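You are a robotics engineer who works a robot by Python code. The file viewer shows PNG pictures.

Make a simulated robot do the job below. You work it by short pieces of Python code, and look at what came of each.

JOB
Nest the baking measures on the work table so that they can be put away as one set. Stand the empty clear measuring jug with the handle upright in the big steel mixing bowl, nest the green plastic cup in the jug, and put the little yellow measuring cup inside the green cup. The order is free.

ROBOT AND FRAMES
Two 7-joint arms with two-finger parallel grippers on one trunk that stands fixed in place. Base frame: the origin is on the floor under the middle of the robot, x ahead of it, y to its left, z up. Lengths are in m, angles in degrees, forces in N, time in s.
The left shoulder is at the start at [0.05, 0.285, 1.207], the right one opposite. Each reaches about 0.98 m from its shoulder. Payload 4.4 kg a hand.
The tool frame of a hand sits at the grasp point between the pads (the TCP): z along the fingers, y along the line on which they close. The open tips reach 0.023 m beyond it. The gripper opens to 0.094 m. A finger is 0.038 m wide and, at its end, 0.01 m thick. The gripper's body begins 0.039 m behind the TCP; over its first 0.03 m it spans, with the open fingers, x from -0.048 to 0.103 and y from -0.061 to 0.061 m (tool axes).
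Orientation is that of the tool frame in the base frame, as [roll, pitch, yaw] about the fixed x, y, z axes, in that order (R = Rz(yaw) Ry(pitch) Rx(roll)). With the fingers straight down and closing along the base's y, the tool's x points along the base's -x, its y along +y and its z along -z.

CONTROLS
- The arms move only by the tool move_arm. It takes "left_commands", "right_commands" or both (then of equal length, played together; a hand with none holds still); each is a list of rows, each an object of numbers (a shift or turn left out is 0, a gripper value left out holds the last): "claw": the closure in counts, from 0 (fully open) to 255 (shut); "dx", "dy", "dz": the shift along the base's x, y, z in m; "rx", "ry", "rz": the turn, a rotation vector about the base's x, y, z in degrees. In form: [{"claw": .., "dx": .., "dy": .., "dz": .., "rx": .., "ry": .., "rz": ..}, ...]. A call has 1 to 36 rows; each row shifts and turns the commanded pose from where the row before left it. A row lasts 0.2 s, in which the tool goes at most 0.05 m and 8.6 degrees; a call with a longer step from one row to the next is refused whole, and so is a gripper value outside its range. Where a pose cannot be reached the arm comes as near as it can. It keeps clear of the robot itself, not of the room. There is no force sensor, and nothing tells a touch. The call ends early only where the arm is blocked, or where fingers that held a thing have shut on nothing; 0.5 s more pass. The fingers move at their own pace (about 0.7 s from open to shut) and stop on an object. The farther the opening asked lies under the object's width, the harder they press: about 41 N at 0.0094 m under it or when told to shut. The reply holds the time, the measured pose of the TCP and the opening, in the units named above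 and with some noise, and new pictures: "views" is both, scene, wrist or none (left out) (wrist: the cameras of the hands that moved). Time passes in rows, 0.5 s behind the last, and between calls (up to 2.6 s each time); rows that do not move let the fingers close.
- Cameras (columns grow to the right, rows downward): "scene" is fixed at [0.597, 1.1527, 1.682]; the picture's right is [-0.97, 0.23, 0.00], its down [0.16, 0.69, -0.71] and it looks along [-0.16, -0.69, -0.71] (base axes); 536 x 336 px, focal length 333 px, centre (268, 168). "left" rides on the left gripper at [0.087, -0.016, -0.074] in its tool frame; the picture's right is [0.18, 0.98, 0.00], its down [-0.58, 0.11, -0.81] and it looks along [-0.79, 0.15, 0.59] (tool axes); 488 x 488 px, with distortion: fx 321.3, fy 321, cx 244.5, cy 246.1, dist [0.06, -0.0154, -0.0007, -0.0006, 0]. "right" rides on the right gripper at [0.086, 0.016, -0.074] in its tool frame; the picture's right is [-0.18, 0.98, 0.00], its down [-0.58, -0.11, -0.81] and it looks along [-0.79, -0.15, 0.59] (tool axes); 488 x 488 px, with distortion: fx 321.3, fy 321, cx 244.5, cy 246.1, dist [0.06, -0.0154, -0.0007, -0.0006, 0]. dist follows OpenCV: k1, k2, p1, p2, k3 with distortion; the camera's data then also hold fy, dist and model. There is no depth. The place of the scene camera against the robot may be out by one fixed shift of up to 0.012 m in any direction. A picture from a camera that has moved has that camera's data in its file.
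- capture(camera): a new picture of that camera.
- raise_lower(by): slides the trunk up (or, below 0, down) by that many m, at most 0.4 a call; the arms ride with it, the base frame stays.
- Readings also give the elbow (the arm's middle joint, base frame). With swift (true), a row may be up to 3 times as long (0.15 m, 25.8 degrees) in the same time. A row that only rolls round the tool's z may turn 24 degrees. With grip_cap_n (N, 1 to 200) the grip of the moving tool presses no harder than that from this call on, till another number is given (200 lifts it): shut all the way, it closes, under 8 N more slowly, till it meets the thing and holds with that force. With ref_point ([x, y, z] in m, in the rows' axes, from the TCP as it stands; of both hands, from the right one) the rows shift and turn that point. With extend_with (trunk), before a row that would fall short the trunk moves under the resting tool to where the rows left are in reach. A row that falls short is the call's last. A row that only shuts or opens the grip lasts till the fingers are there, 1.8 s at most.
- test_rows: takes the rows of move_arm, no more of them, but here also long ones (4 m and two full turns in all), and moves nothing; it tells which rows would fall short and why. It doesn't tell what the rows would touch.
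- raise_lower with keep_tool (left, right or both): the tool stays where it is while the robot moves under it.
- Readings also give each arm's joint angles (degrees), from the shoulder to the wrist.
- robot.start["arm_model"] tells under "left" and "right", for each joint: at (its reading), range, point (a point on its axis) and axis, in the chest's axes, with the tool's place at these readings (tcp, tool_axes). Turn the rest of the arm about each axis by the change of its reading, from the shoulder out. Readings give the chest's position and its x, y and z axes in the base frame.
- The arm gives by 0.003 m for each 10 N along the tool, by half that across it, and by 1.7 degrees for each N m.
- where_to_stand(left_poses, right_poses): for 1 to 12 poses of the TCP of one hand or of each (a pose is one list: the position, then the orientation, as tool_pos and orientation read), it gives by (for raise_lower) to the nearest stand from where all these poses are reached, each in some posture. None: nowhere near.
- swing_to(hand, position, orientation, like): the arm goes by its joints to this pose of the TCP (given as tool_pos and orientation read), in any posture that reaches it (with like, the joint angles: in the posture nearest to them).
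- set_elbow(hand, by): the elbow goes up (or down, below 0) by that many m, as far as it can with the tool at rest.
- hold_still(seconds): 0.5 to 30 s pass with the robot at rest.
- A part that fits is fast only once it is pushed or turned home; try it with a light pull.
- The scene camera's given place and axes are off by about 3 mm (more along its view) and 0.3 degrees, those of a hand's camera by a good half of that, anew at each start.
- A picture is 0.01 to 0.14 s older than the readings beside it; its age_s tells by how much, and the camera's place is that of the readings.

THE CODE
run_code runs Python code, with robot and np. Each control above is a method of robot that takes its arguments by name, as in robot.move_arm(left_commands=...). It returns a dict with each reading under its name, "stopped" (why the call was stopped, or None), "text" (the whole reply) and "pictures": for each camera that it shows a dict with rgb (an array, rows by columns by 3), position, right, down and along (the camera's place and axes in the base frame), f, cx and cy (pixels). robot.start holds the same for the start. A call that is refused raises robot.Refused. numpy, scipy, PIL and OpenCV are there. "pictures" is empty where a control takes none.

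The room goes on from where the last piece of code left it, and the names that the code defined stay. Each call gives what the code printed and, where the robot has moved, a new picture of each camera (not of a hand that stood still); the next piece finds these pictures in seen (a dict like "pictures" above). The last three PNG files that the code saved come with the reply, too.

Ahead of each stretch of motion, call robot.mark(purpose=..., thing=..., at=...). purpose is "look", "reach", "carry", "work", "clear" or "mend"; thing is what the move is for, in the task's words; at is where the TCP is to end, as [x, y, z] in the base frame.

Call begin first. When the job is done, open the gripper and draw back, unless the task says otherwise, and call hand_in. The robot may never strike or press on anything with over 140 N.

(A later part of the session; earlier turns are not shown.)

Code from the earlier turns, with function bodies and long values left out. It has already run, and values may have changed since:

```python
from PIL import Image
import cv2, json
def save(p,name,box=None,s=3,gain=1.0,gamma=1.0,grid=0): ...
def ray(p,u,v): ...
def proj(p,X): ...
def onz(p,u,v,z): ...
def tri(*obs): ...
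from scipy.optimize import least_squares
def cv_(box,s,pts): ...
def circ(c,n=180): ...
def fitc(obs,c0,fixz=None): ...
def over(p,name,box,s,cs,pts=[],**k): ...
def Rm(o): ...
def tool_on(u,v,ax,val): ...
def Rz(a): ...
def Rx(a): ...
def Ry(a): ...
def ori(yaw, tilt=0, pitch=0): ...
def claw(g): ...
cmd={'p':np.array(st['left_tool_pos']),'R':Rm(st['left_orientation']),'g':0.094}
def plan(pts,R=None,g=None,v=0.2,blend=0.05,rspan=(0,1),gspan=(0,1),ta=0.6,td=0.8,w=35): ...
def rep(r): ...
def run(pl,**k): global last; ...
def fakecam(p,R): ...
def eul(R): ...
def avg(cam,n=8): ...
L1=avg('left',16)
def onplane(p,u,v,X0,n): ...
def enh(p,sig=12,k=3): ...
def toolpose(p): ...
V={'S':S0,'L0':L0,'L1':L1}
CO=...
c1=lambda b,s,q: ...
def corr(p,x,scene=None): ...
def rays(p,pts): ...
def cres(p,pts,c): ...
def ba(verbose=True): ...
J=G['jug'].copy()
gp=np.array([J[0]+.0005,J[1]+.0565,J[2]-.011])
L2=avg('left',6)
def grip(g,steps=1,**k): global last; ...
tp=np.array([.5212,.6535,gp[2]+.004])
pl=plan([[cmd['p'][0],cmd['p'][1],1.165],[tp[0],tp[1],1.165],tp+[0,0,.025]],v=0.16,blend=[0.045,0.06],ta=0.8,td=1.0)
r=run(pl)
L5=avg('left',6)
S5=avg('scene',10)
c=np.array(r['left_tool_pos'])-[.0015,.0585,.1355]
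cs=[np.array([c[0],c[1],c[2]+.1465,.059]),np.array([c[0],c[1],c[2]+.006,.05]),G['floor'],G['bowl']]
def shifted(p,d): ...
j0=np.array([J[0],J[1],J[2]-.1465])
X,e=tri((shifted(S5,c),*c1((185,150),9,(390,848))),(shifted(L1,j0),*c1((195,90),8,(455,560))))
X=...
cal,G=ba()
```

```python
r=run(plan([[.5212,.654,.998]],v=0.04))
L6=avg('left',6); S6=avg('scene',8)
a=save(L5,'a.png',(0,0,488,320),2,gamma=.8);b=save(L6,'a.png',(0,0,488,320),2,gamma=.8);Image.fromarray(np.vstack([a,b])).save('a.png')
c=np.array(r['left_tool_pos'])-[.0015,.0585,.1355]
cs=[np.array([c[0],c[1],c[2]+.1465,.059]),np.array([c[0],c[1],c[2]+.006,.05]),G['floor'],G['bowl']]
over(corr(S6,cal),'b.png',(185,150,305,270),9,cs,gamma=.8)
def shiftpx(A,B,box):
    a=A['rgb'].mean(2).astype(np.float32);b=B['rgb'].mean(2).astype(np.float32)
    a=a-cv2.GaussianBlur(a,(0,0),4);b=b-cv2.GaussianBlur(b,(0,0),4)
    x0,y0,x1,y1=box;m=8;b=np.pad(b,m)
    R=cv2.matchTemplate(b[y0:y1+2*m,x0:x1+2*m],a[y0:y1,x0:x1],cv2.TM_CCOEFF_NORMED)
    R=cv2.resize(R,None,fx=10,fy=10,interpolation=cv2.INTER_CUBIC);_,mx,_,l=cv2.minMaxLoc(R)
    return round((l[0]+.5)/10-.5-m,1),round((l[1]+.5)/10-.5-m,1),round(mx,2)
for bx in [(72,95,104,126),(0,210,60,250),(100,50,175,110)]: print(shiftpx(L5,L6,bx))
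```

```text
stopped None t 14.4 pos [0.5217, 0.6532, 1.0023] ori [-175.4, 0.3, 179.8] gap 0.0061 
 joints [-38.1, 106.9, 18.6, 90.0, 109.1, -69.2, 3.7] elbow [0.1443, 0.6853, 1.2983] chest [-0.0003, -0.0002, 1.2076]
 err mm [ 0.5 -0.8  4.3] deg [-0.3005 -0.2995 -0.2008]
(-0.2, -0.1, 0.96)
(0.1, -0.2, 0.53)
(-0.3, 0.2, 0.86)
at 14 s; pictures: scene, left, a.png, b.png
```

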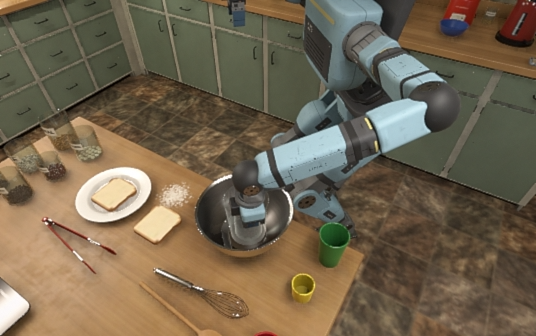

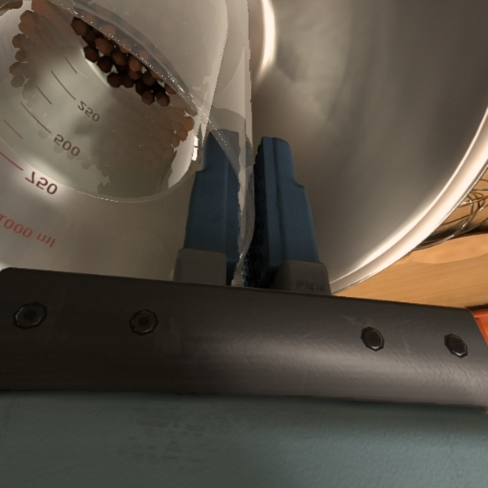

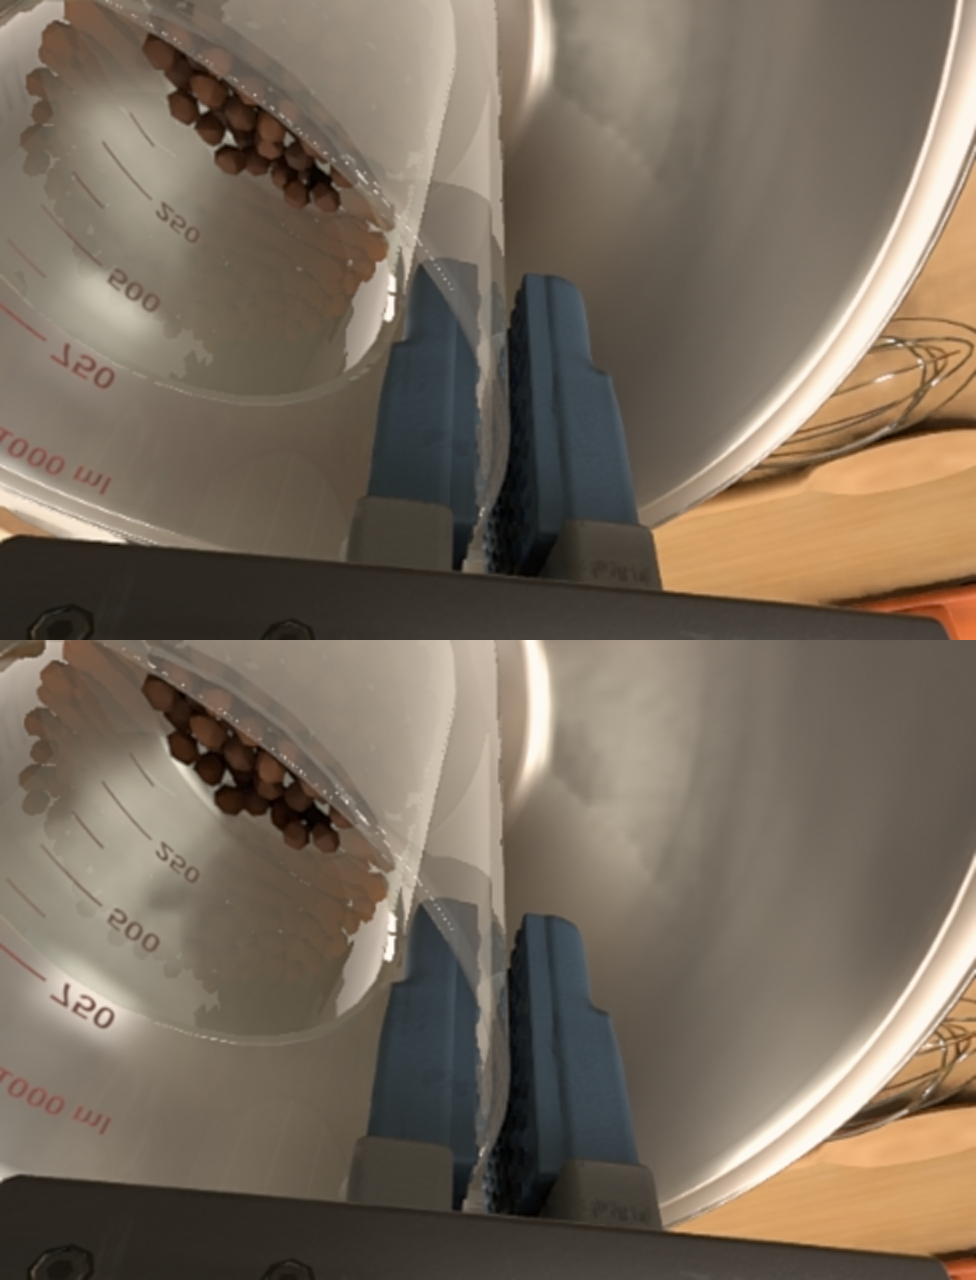

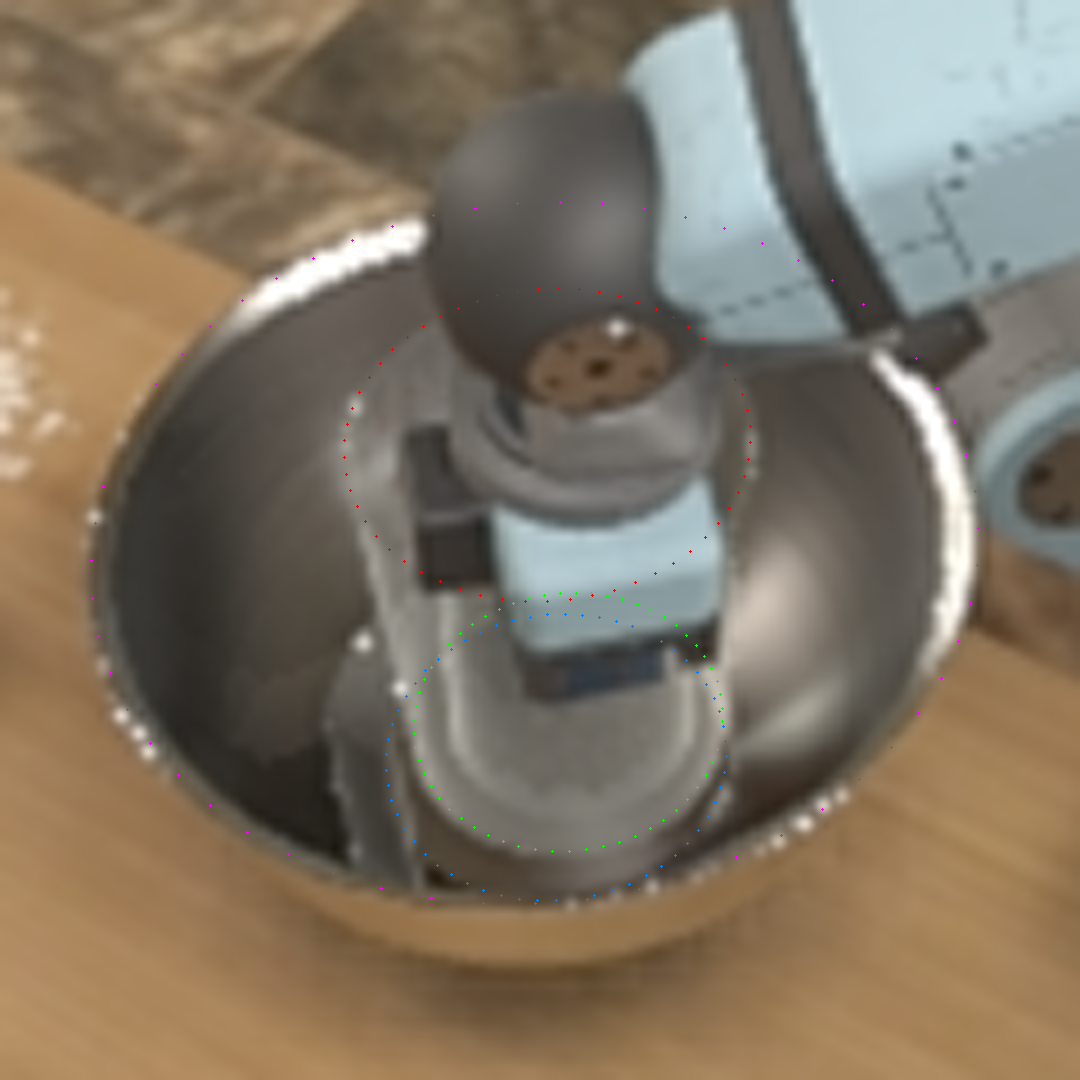

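```python
robot.mark(purpose='clear',thing='clear measuring jug',at=[.5212,.657,1.055])
rows=[dict(dz=.0015,claw=claw(.012)),dict(dz=.0015,claw=claw(.018)),dict(claw=claw(.022))]
r=run((rows,dict(p=cmd['p']+[0,0,.003],g=.022)))
L7=avg('left',6)
for bx in [(72,95,104,126),(0,210,60,250),(100,50,175,110)]: print(shiftpx(L6,L7,bx))
save(L7,'a.png',(0,0,488,320),2.5,gamma=.8)
```

```text
stopped None t 15.5 pos [0.521, 0.6536, 1.0005] ori [-175.4, 0.0, 179.8] gap 0.022 
 joints [-38.3, 107.1, 18.5, 90.0, 109.2, -69.3, 3.8] elbow [0.1455, 0.6839, 1.2973] chest [0.0002, 0.0001, 1.2075]
 err mm [-0.2 -0.4 -0.5] deg [-0.3     0.0005 -0.2   ]
(-1.8, -0.2, 0.92)
(-1.3, 0.6, 0.53)
(-1.5, -0.1, 0.77)
at 16 s; pictures: scene, left, a.png
```

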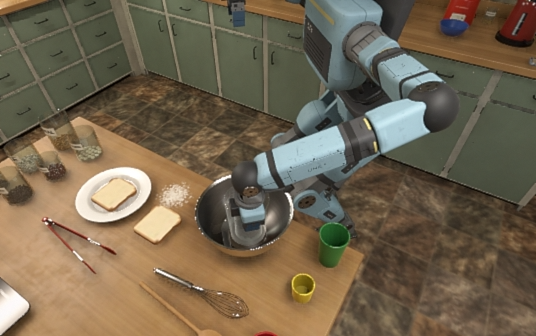

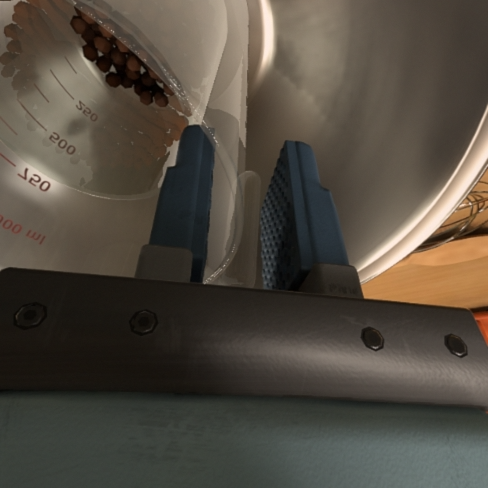

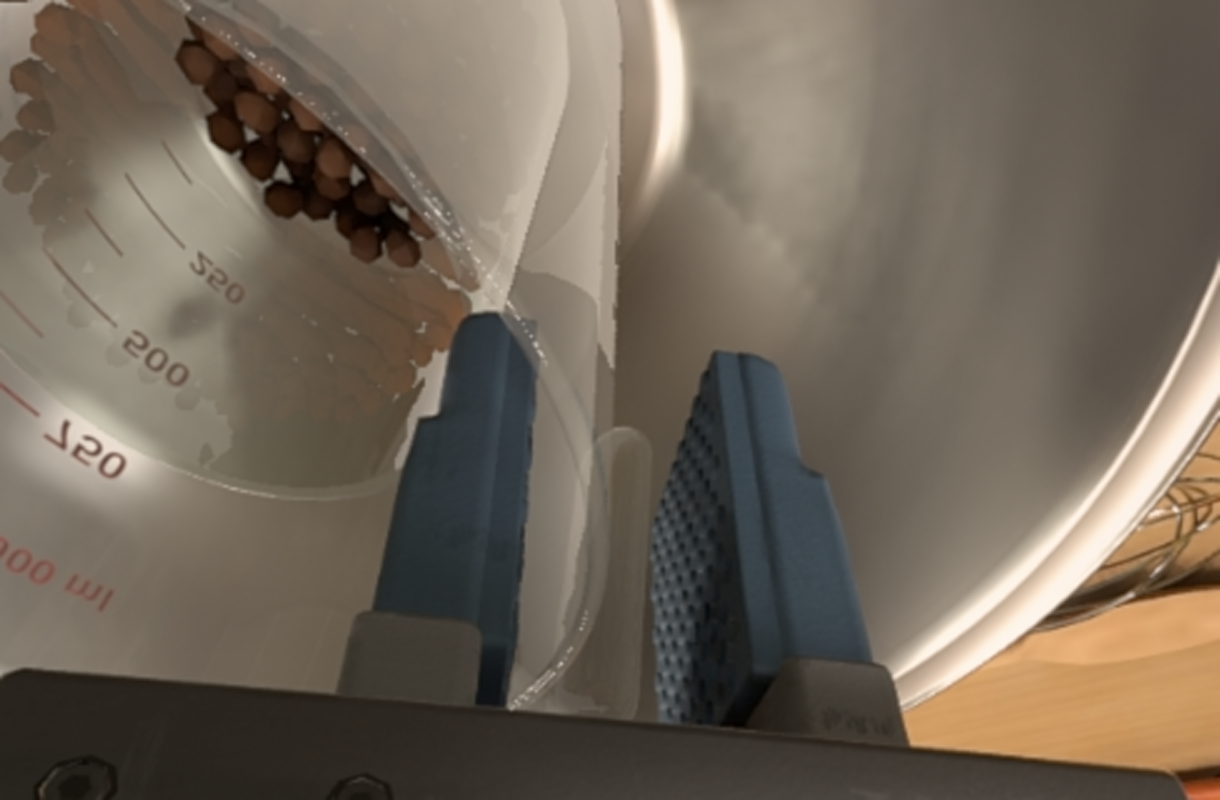

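```python
robot.mark(purpose='reach',thing='kibble jar standing in the jug',at=[.516,.589,.977])
r=run(plan([[.521,.6565,1.062],[.516,.589,1.062],[.516,.589,1.03]],ori(0),v=0.1,blend=[.018,.025]))
L8=avg('left',8);S8=avg('scene',8)
save(enh(L8,6,1.8),'a.png',(60,0,420,300),3.5,gamma=.8,grid=20)
save(enh(S8,3,1.8),'b.png',(185,150,305,270),9,gamma=.8,grid=10)
```

```text
stopped None t 18.0 pos [0.5171, 0.5893, 1.0303] ori [-179.7, 0.2, 180.0] gap 0.022 
 joints [-33.1, 109.7, 17.3, 100.4, 104.1, -70.3, 16.3] elbow [0.1454, 0.679, 1.3215] chest [0.0003, 0.0002, 1.2075]
 err mm [1.1 0.3 0.3] deg [-0.3    -0.2    -0.0005]
at 18 s; pictures: scene, left, a.png, b.png
```

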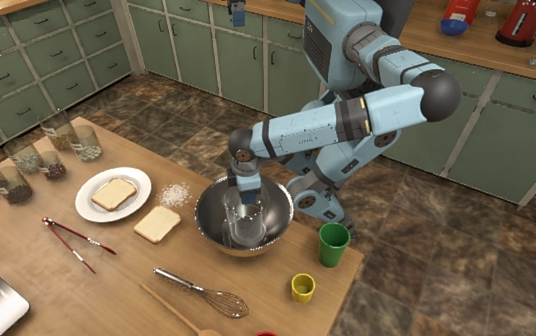

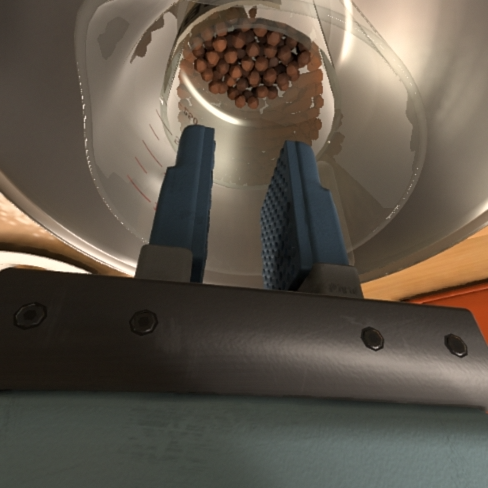

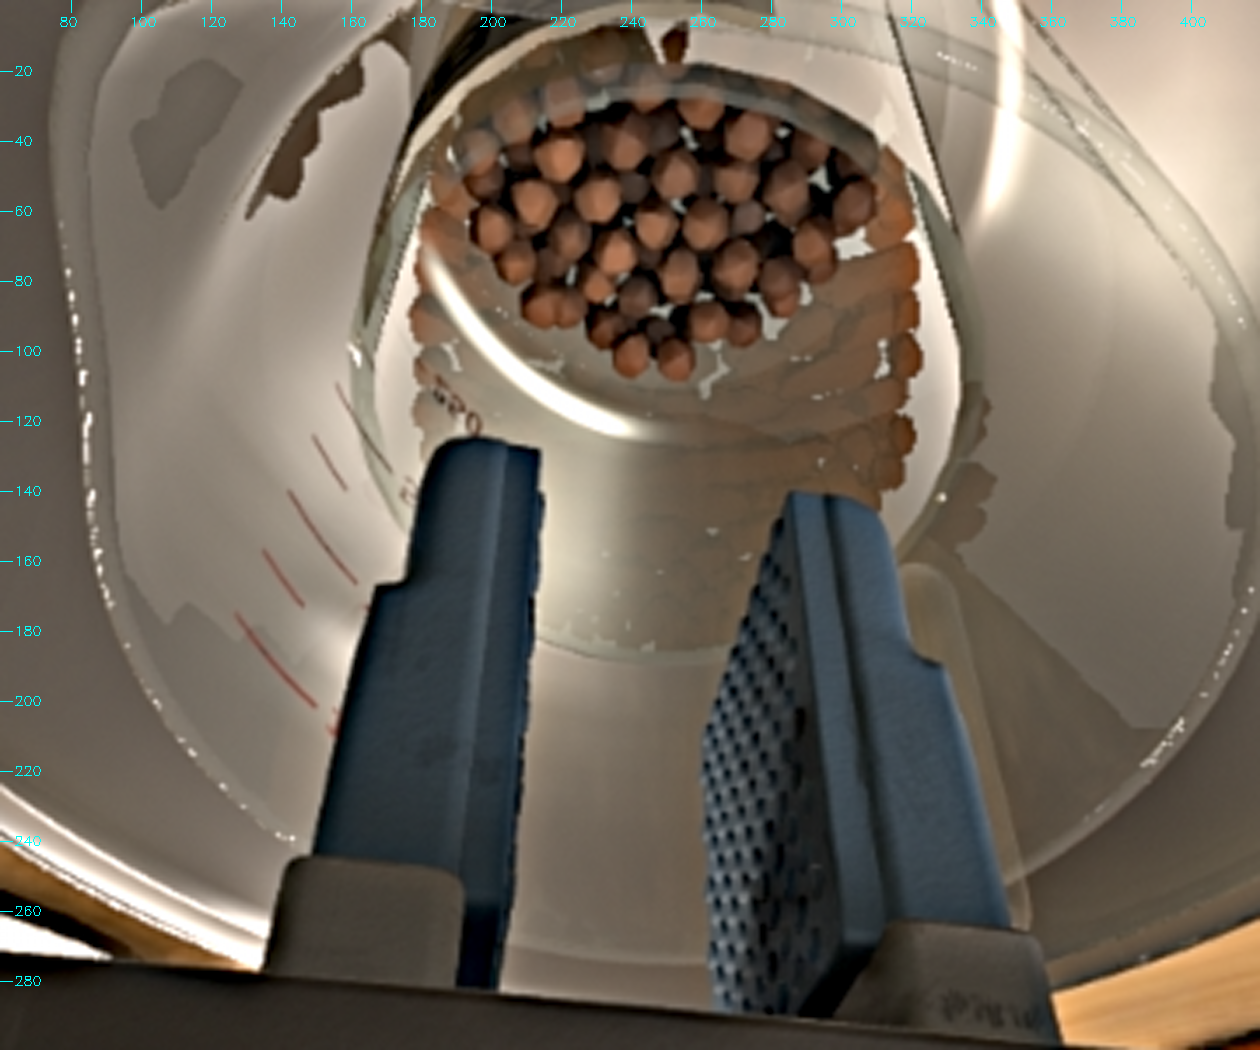

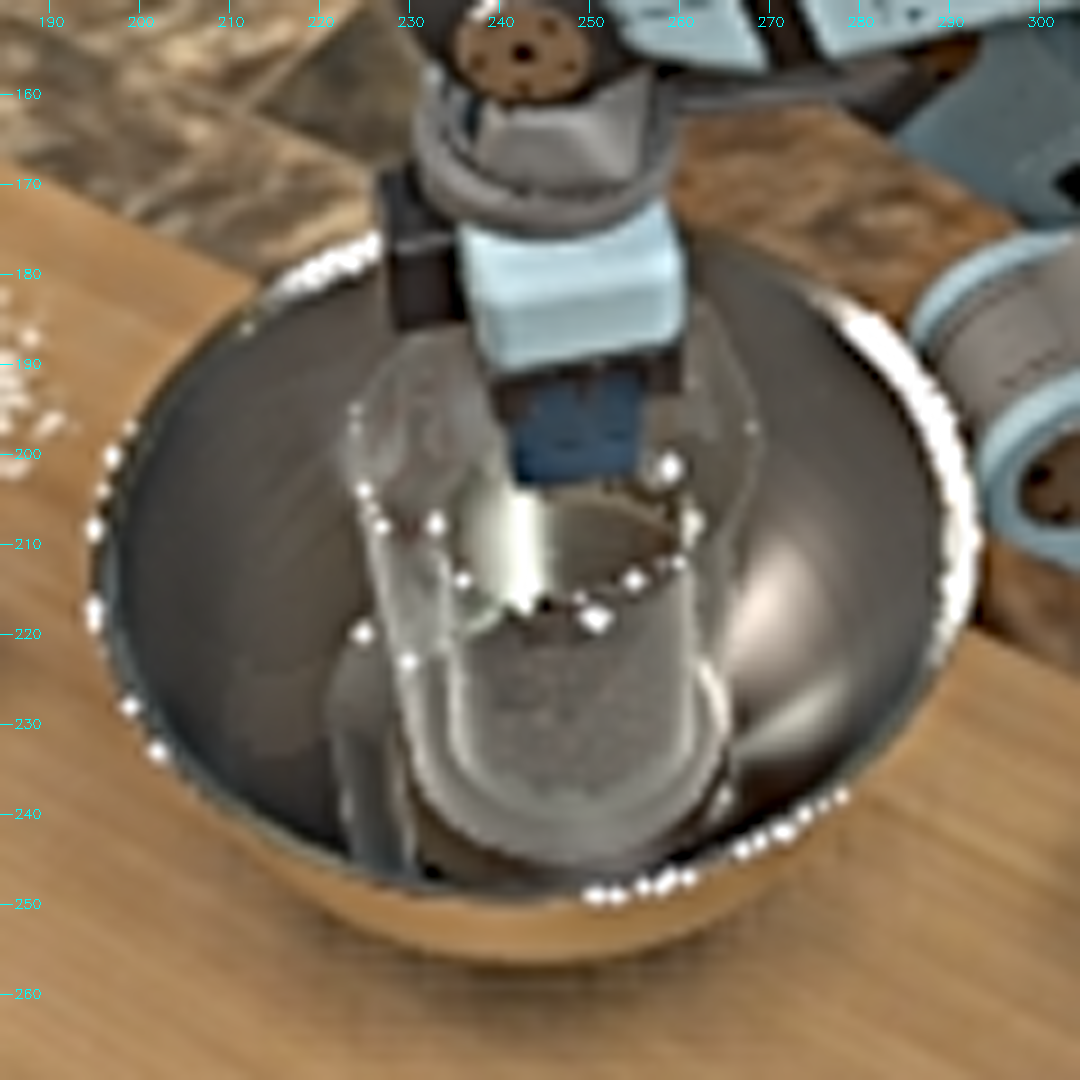

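```python
def tres(p,pts,c,r,t):
    n=np.array([t[0],t[1],1.]);n/=np.linalg.norm(n)
    d=rays(p,pts);s=((c-p['position'])@n)/(d@n);X=p['position']+d*s[:,None]
    return (np.linalg.norm(X-c,axis=1)-r)/s*p['f']
def tcirc(c,r,t,n=70):
    z=np.array([t[0],t[1],1.]);z/=np.linalg.norm(z);x=np.cross([0,1,0],z);x/=np.linalg.norm(x);y=np.cross(z,x)
    a=np.linspace(0,2*np.pi,n)[:,None];return np.array(c)+r*(np.cos(a)*x+np.sin(a)*y)
b8=(60,0);W8=corr(L8,cal)
jar_out=cv_(b8,3.5,[(670,60),(770,75),(860,120),(935,200),(975,290),(986,380),(968,470),(925,540),(720,661),(630,665),(545,645),(395,528),(362,450),(350,360),(365,255),(410,170)])
jar_in=cv_(b8,3.5,[(670,82),(770,98),(860,148),(918,218),(952,300),(960,390),(942,470),(900,545),(720,648),(630,652),(545,632),(410,520),(383,450),(372,370),(385,280),(425,195),(500,130),(580,97)])
jug_mid=cv_(b8,3.5,[(103,590),(128,648),(158,706),(190,752),(222,787),(288,837),(1090,820),(1160,750),(1210,688),(1245,595),(1230,300),(1150,200),(1050,110),(955,58)])
W2=corr(L2,cal)
def f(x): return np.r_[tres(W8,jar_out,x[:3],.0397,x[4:6]),tres(W8,jar_in,x[:3],x[3],x[4:6]),tres(W8,jug_mid,x[6:9],.0593,x[4:6])]
s=least_squares(f,[.516,.589,.968,.037,0,0,.516,.589,1.01],x_scale=.001);x=s.x;print(x,np.degrees(x[4:6]),np.sqrt(np.mean(s.fun**2)))
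jar8=x[:3].copy();jug8=x[6:9].copy();t8=x[4:6].copy();jri=x[3]
cs=[tcirc(x[:3],.0397,t8),tcirc(x[:3],x[3],t8),tcirc(x[6:9],.0593,t8),tcirc(x[6:9]-.14*np.r_[t8,1],.05,t8),G['bowl']]
over(W8,'a.png',(60,0,450,300),3,cs,gamma=.8)
over(corr(S8,cal),'b.png',(185,150,305,270),9,cs,gamma=.8)
```

```text
[ 0.5132  0.5925  0.9706  0.0372 -0.0356 -0.024   0.5161  0.5936  1.01  ] [-2.0404 -1.373 ] 0.7331095672276516
at 18 s; pictures: a.png, b.png
```

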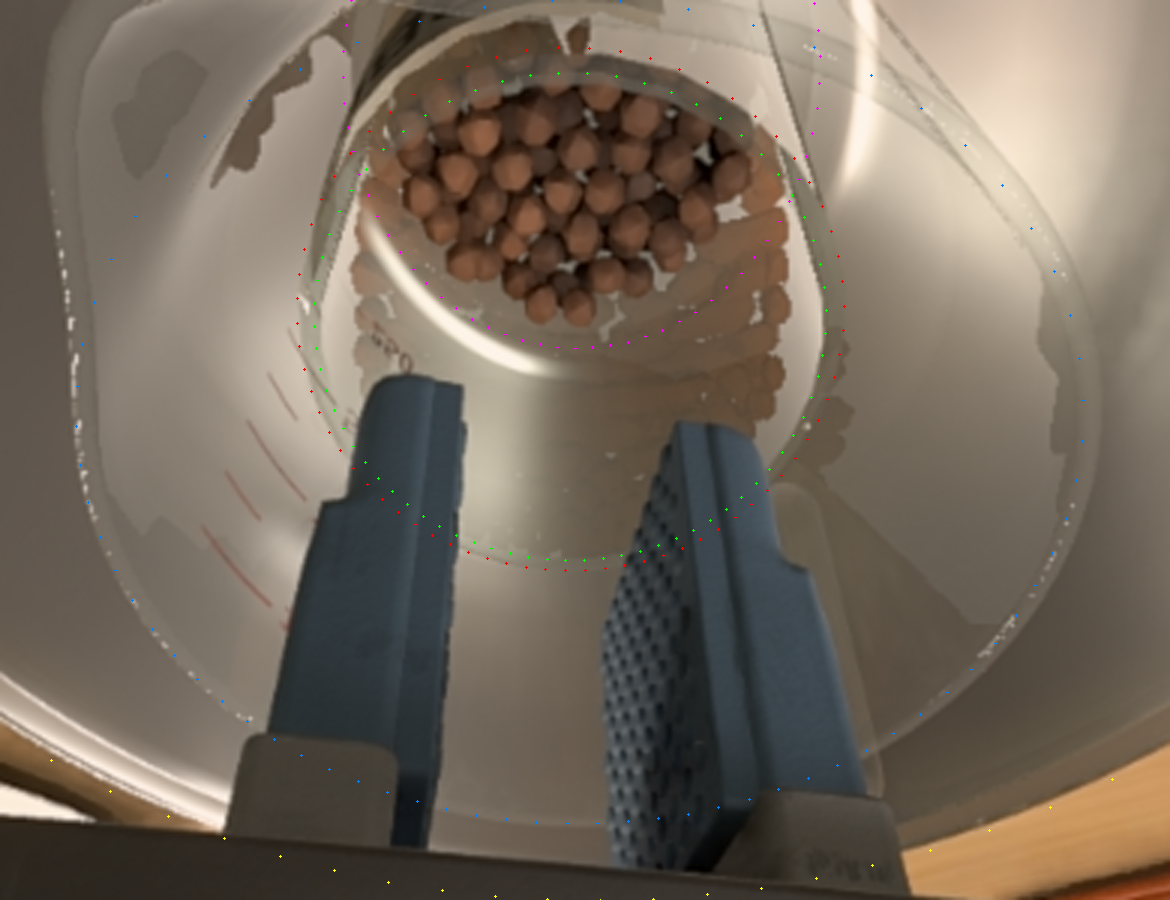

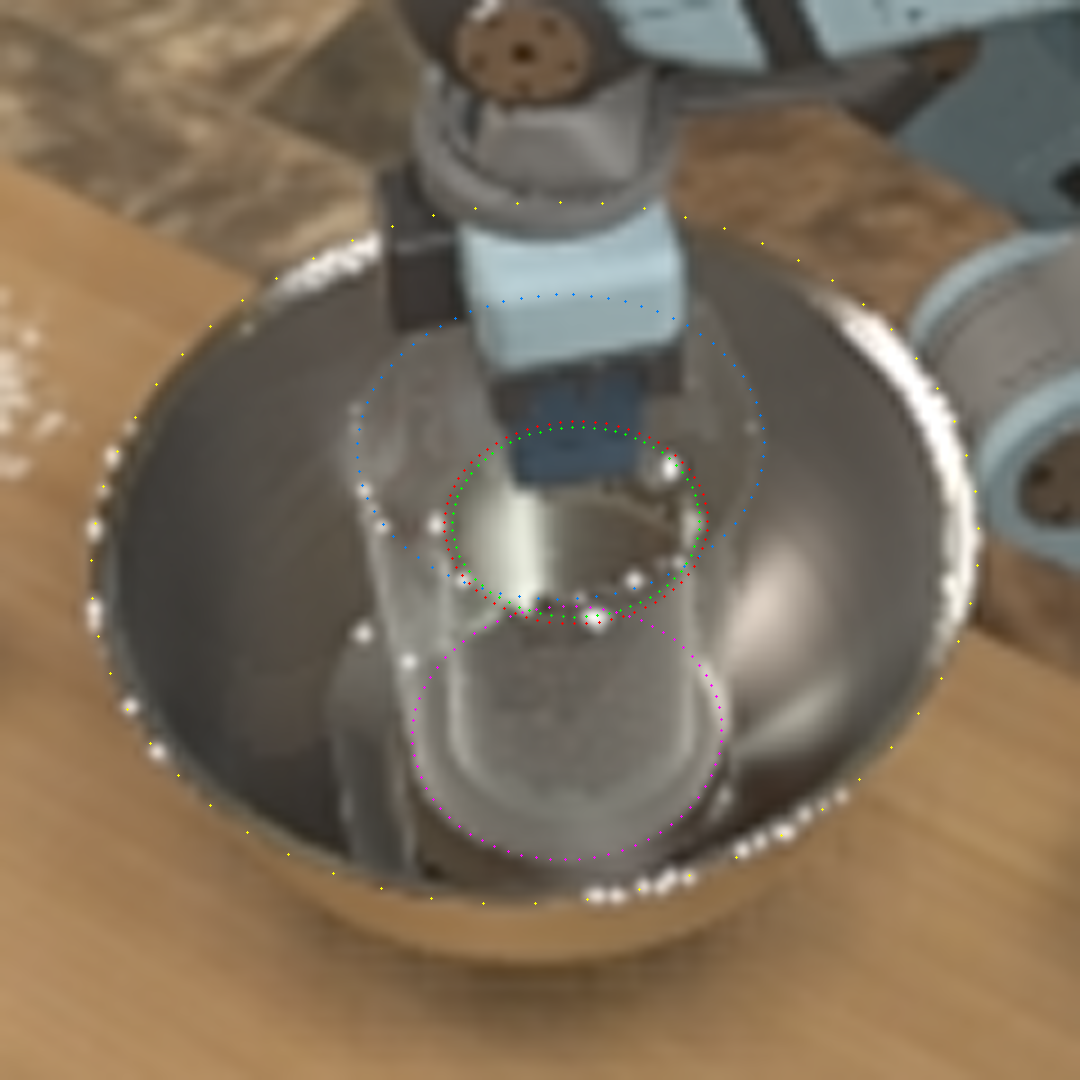

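```python
jp=np.array([.515,.5922,.975])
robot.mark(purpose='reach',thing='kibble jar standing in the jug',at=list(map(float,jp)))
r=run(plan([jp+[-.0005,-.0003,.028],jp],ori(0,1.0,-1.4),g=0.028,v=0.07,blend=.012))
L9=avg('left',6)
r=grip(0.052,4)
L10=avg('left',6);S10=avg('scene',8)
a=save(L9,'a.png',(0,0,488,320),2,gamma=.7);b=save(L10,'a.png',(0,0,488,320),2,gamma=.7);Image.fromarray(np.vstack([a,b])).save('a.png')
save(enh(S10,3,1.8),'b.png',(185,150,305,270),9,gamma=.8,grid=10)
```

```text
stopped None t 19.8 pos [0.5157, 0.5907, 0.9736] ori [179.3, 1.5, 179.9] gap 0.0281 
 joints [-40.0, 110.4, 16.9, 100.1, 101.0, -62.3, 17.7] elbow [0.1634, 0.6756, 1.3123] chest [0.0003, 0.0003, 1.2075]
 err mm [ 0.7 -1.5 -1.4] deg [-0.3    -0.0997 -0.1076]
stopped None t 26.2 pos [0.5156, 0.5905, 0.9737] ori [179.3, 1.6, 179.9] gap 0.0449 
 joints [-39.9, 110.3, 16.9, 100.2, 101.0, -62.3, 17.7] elbow [0.1634, 0.6756, 1.3123] chest [0.0003, 0.0002, 1.2075]
 err mm [ 0.6 -1.7 -1.3] deg [-0.3001 -0.1997 -0.1079]
at 27 s; pictures: scene, left, a.png, b.png
```

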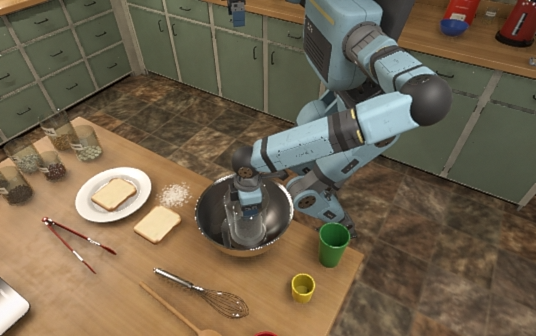

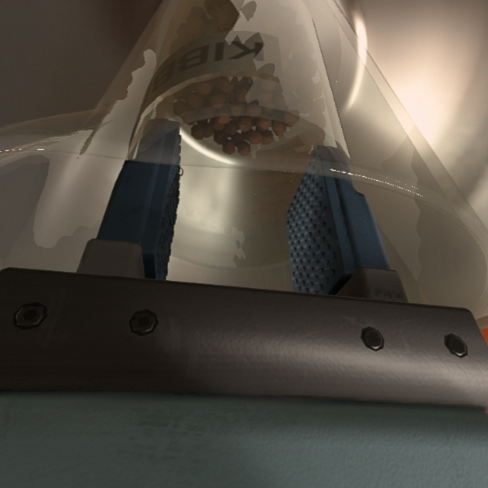

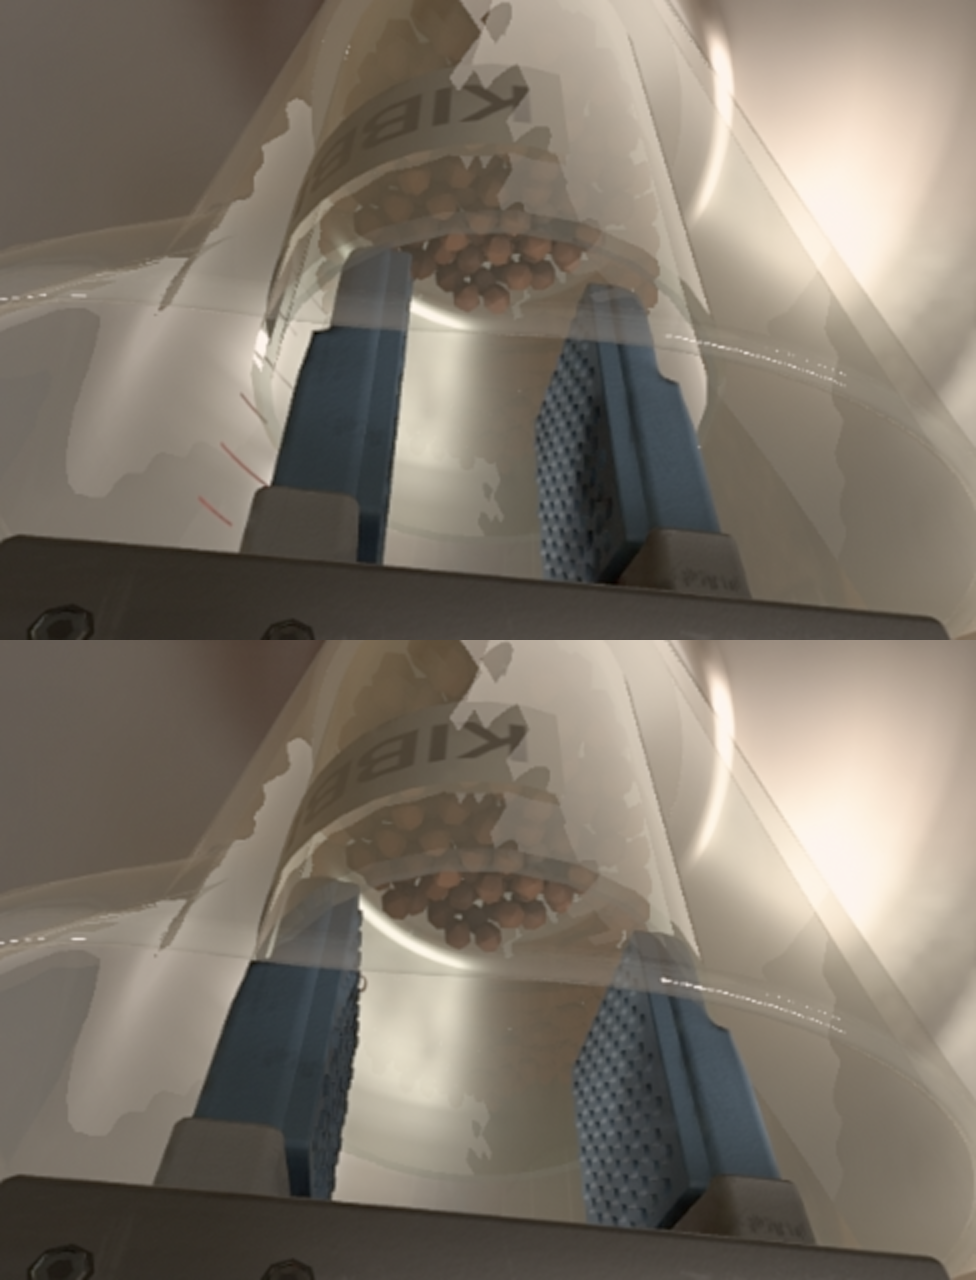

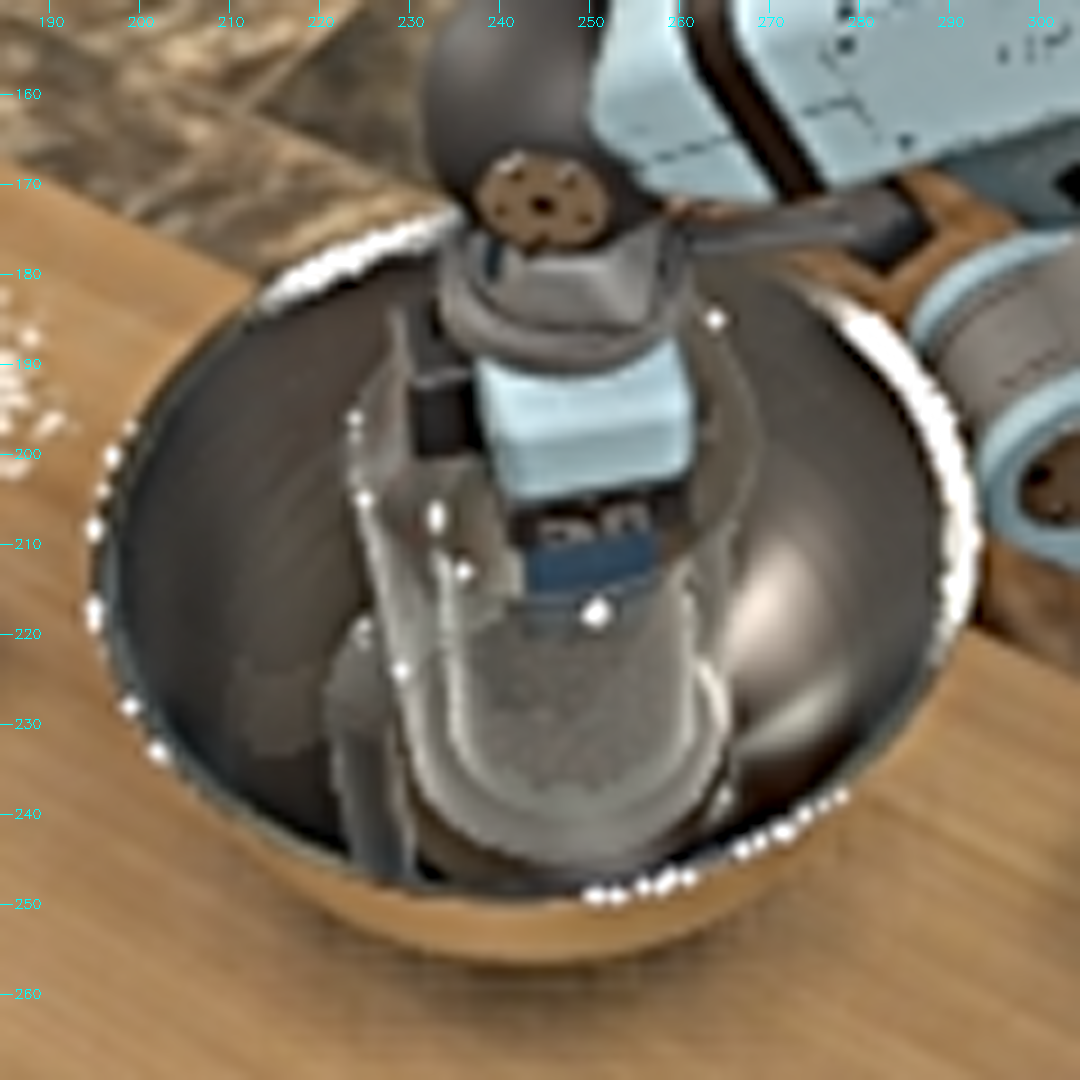

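```python
robot.mark(purpose='carry',thing='kibble jar, out of the jug and onto the table',at=[.685,.386,.965])
r=run(plan([cmd['p']+[-.0002,0.0005,.018]],v=0.04))
L11=avg('left',6);S11=avg('scene',8)
print(shiftpx(L10,L11,(200,30,270,65)),shiftpx(L10,L11,(195,115,275,155)))
a=save(L10,'a.png',(0,0,488,320),2,gamma=.7);b=save(L11,'a.png',(0,0,488,320),2,gamma=.7);Image.fromarray(np.vstack([a,b])).save('a.png')
save(enh(S11,3,1.8),'b.png',(185,150,305,270),9,gamma=.8,grid=10)
```

```text
stopped None t 28.6 pos [0.5148, 0.5938, 0.9931] ori [179.2, 1.5, 179.8] gap 0.0452 
 joints [-37.1, 109.7, 16.6, 100.5, 101.3, -64.8, 17.3] elbow [0.1524, 0.6799, 1.3157] chest [0.0004, 0.0003, 1.2075]
 err mm [0.  1.1 0.1] deg [-0.2001 -0.0997 -0.2051]
(0.7, 0.1, 0.47) (0.2, -0.3, 0.49)
at 30 s; pictures: scene, left, a.png, b.png
```

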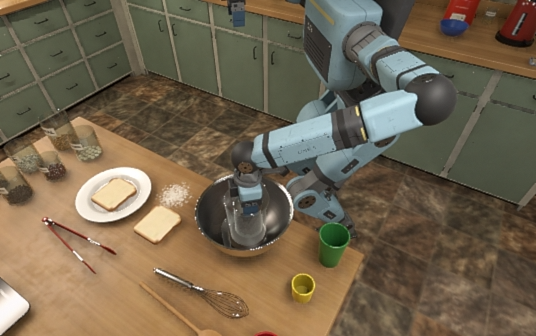

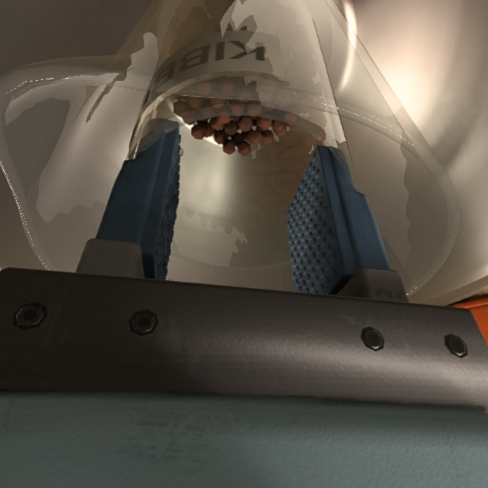

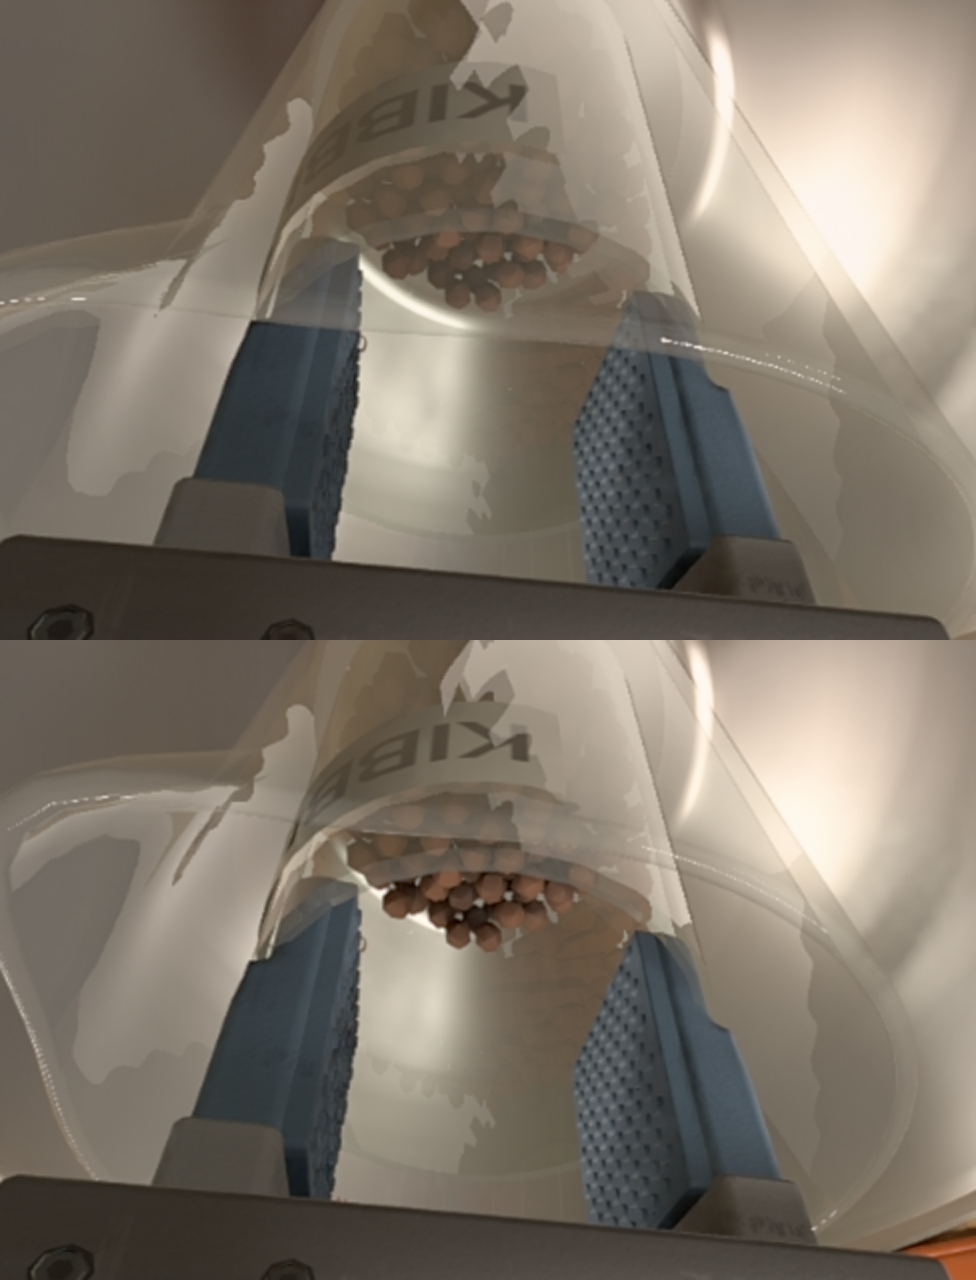

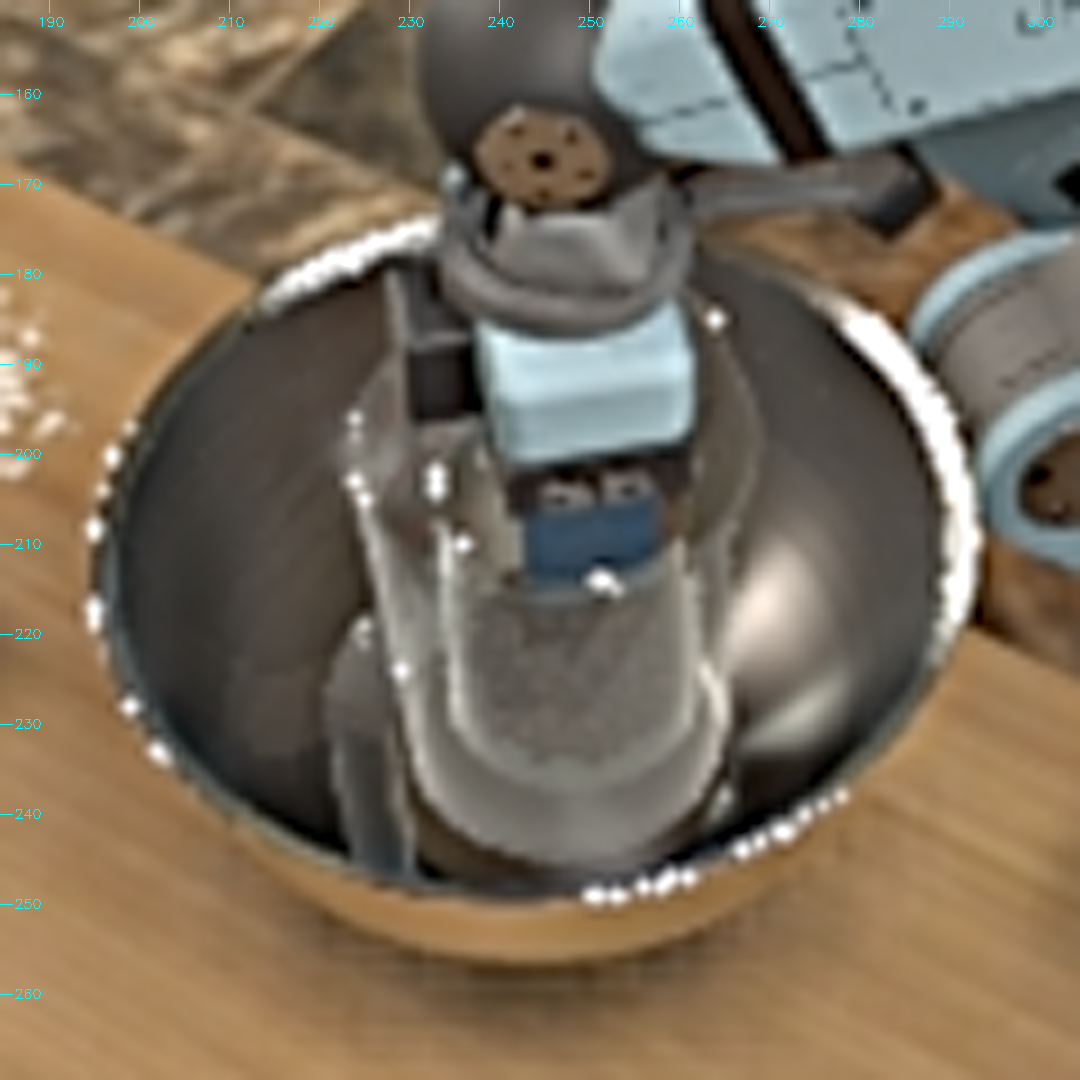

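```python
tp=np.array([.688,.389,.9665])
robot.mark(purpose='carry',thing='kibble jar, out of the jug and onto the table',at=list(map(float,tp)))
pl=plan([[.516,.593,1.165],[tp[0],tp[1],1.165],tp],ori(0),v=0.16,blend=[0.042,0.09],ta=0.8,td=1.6)
X=cmd['p'].copy()
for row in pl[0]:
    X=X+[row['dx'],row['dy'],row['dz']];print(np.round([np.hypot(*(X[:2]-jug8[:2])),X[2]-.106],3),end=' ')
r=run(pl)
L12=avg('left',6);S12=avg('scene',8)
print(shiftpx(L11,L12,(200,30,270,65)),shiftpx(L11,L12,(195,115,275,155)))
a=save(L11,'a.png',(0,0,488,320),2,gamma=.7);b=save(L12,'a.png',(0,0,488,320),2,gamma=.7);Image.fromarray(np.vstack([a,b])).save('a.png')
over(corr(S12,cal),'b.png',(140,120,310,270),7,[np.array([tp[0],tp[1],.86,.04])],gamma=.8)
```

```text
[0.002 0.889] [0.002 0.898] [0.001 0.919] [0.001 0.949] [0.001 0.98 ] [0.001 1.011] [0.005 1.041] [0.03  1.058] [0.061 1.059] [0.092 1.059] [0.122 1.059] [0.153 1.059] [0.184 1.059] [0.215 1.054] [0.242 1.039] [0.259 1.014] [0.266 0.984] [0.267 0.954] [0.267 0.925] [0.267 0.901] [0.267 0.883] [0.267 0.871] [0.267 0.864] [0.267 0.861] [0.267 0.86 ] stopped None t 35.0 pos [0.6884, 0.3898, 0.9662] ori [-179.9, 0.3, -180.0] gap 0.0453 
 joints [-65.3, 144.2, 34.7, 80.9, 120.9, -56.5, 25.7] elbow [0.3707, 0.5194, 1.3364] chest [0.0002, 0.0002, 1.2075]
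 err mm [ 0.4  0.8 -0.3] deg [-0.1    -0.3    -0.0003]
(0.7, -0.5, 0.74) (0.2, -0.1, 0.74)
at 36 s; pictures: scene, left, a.png, b.png
```

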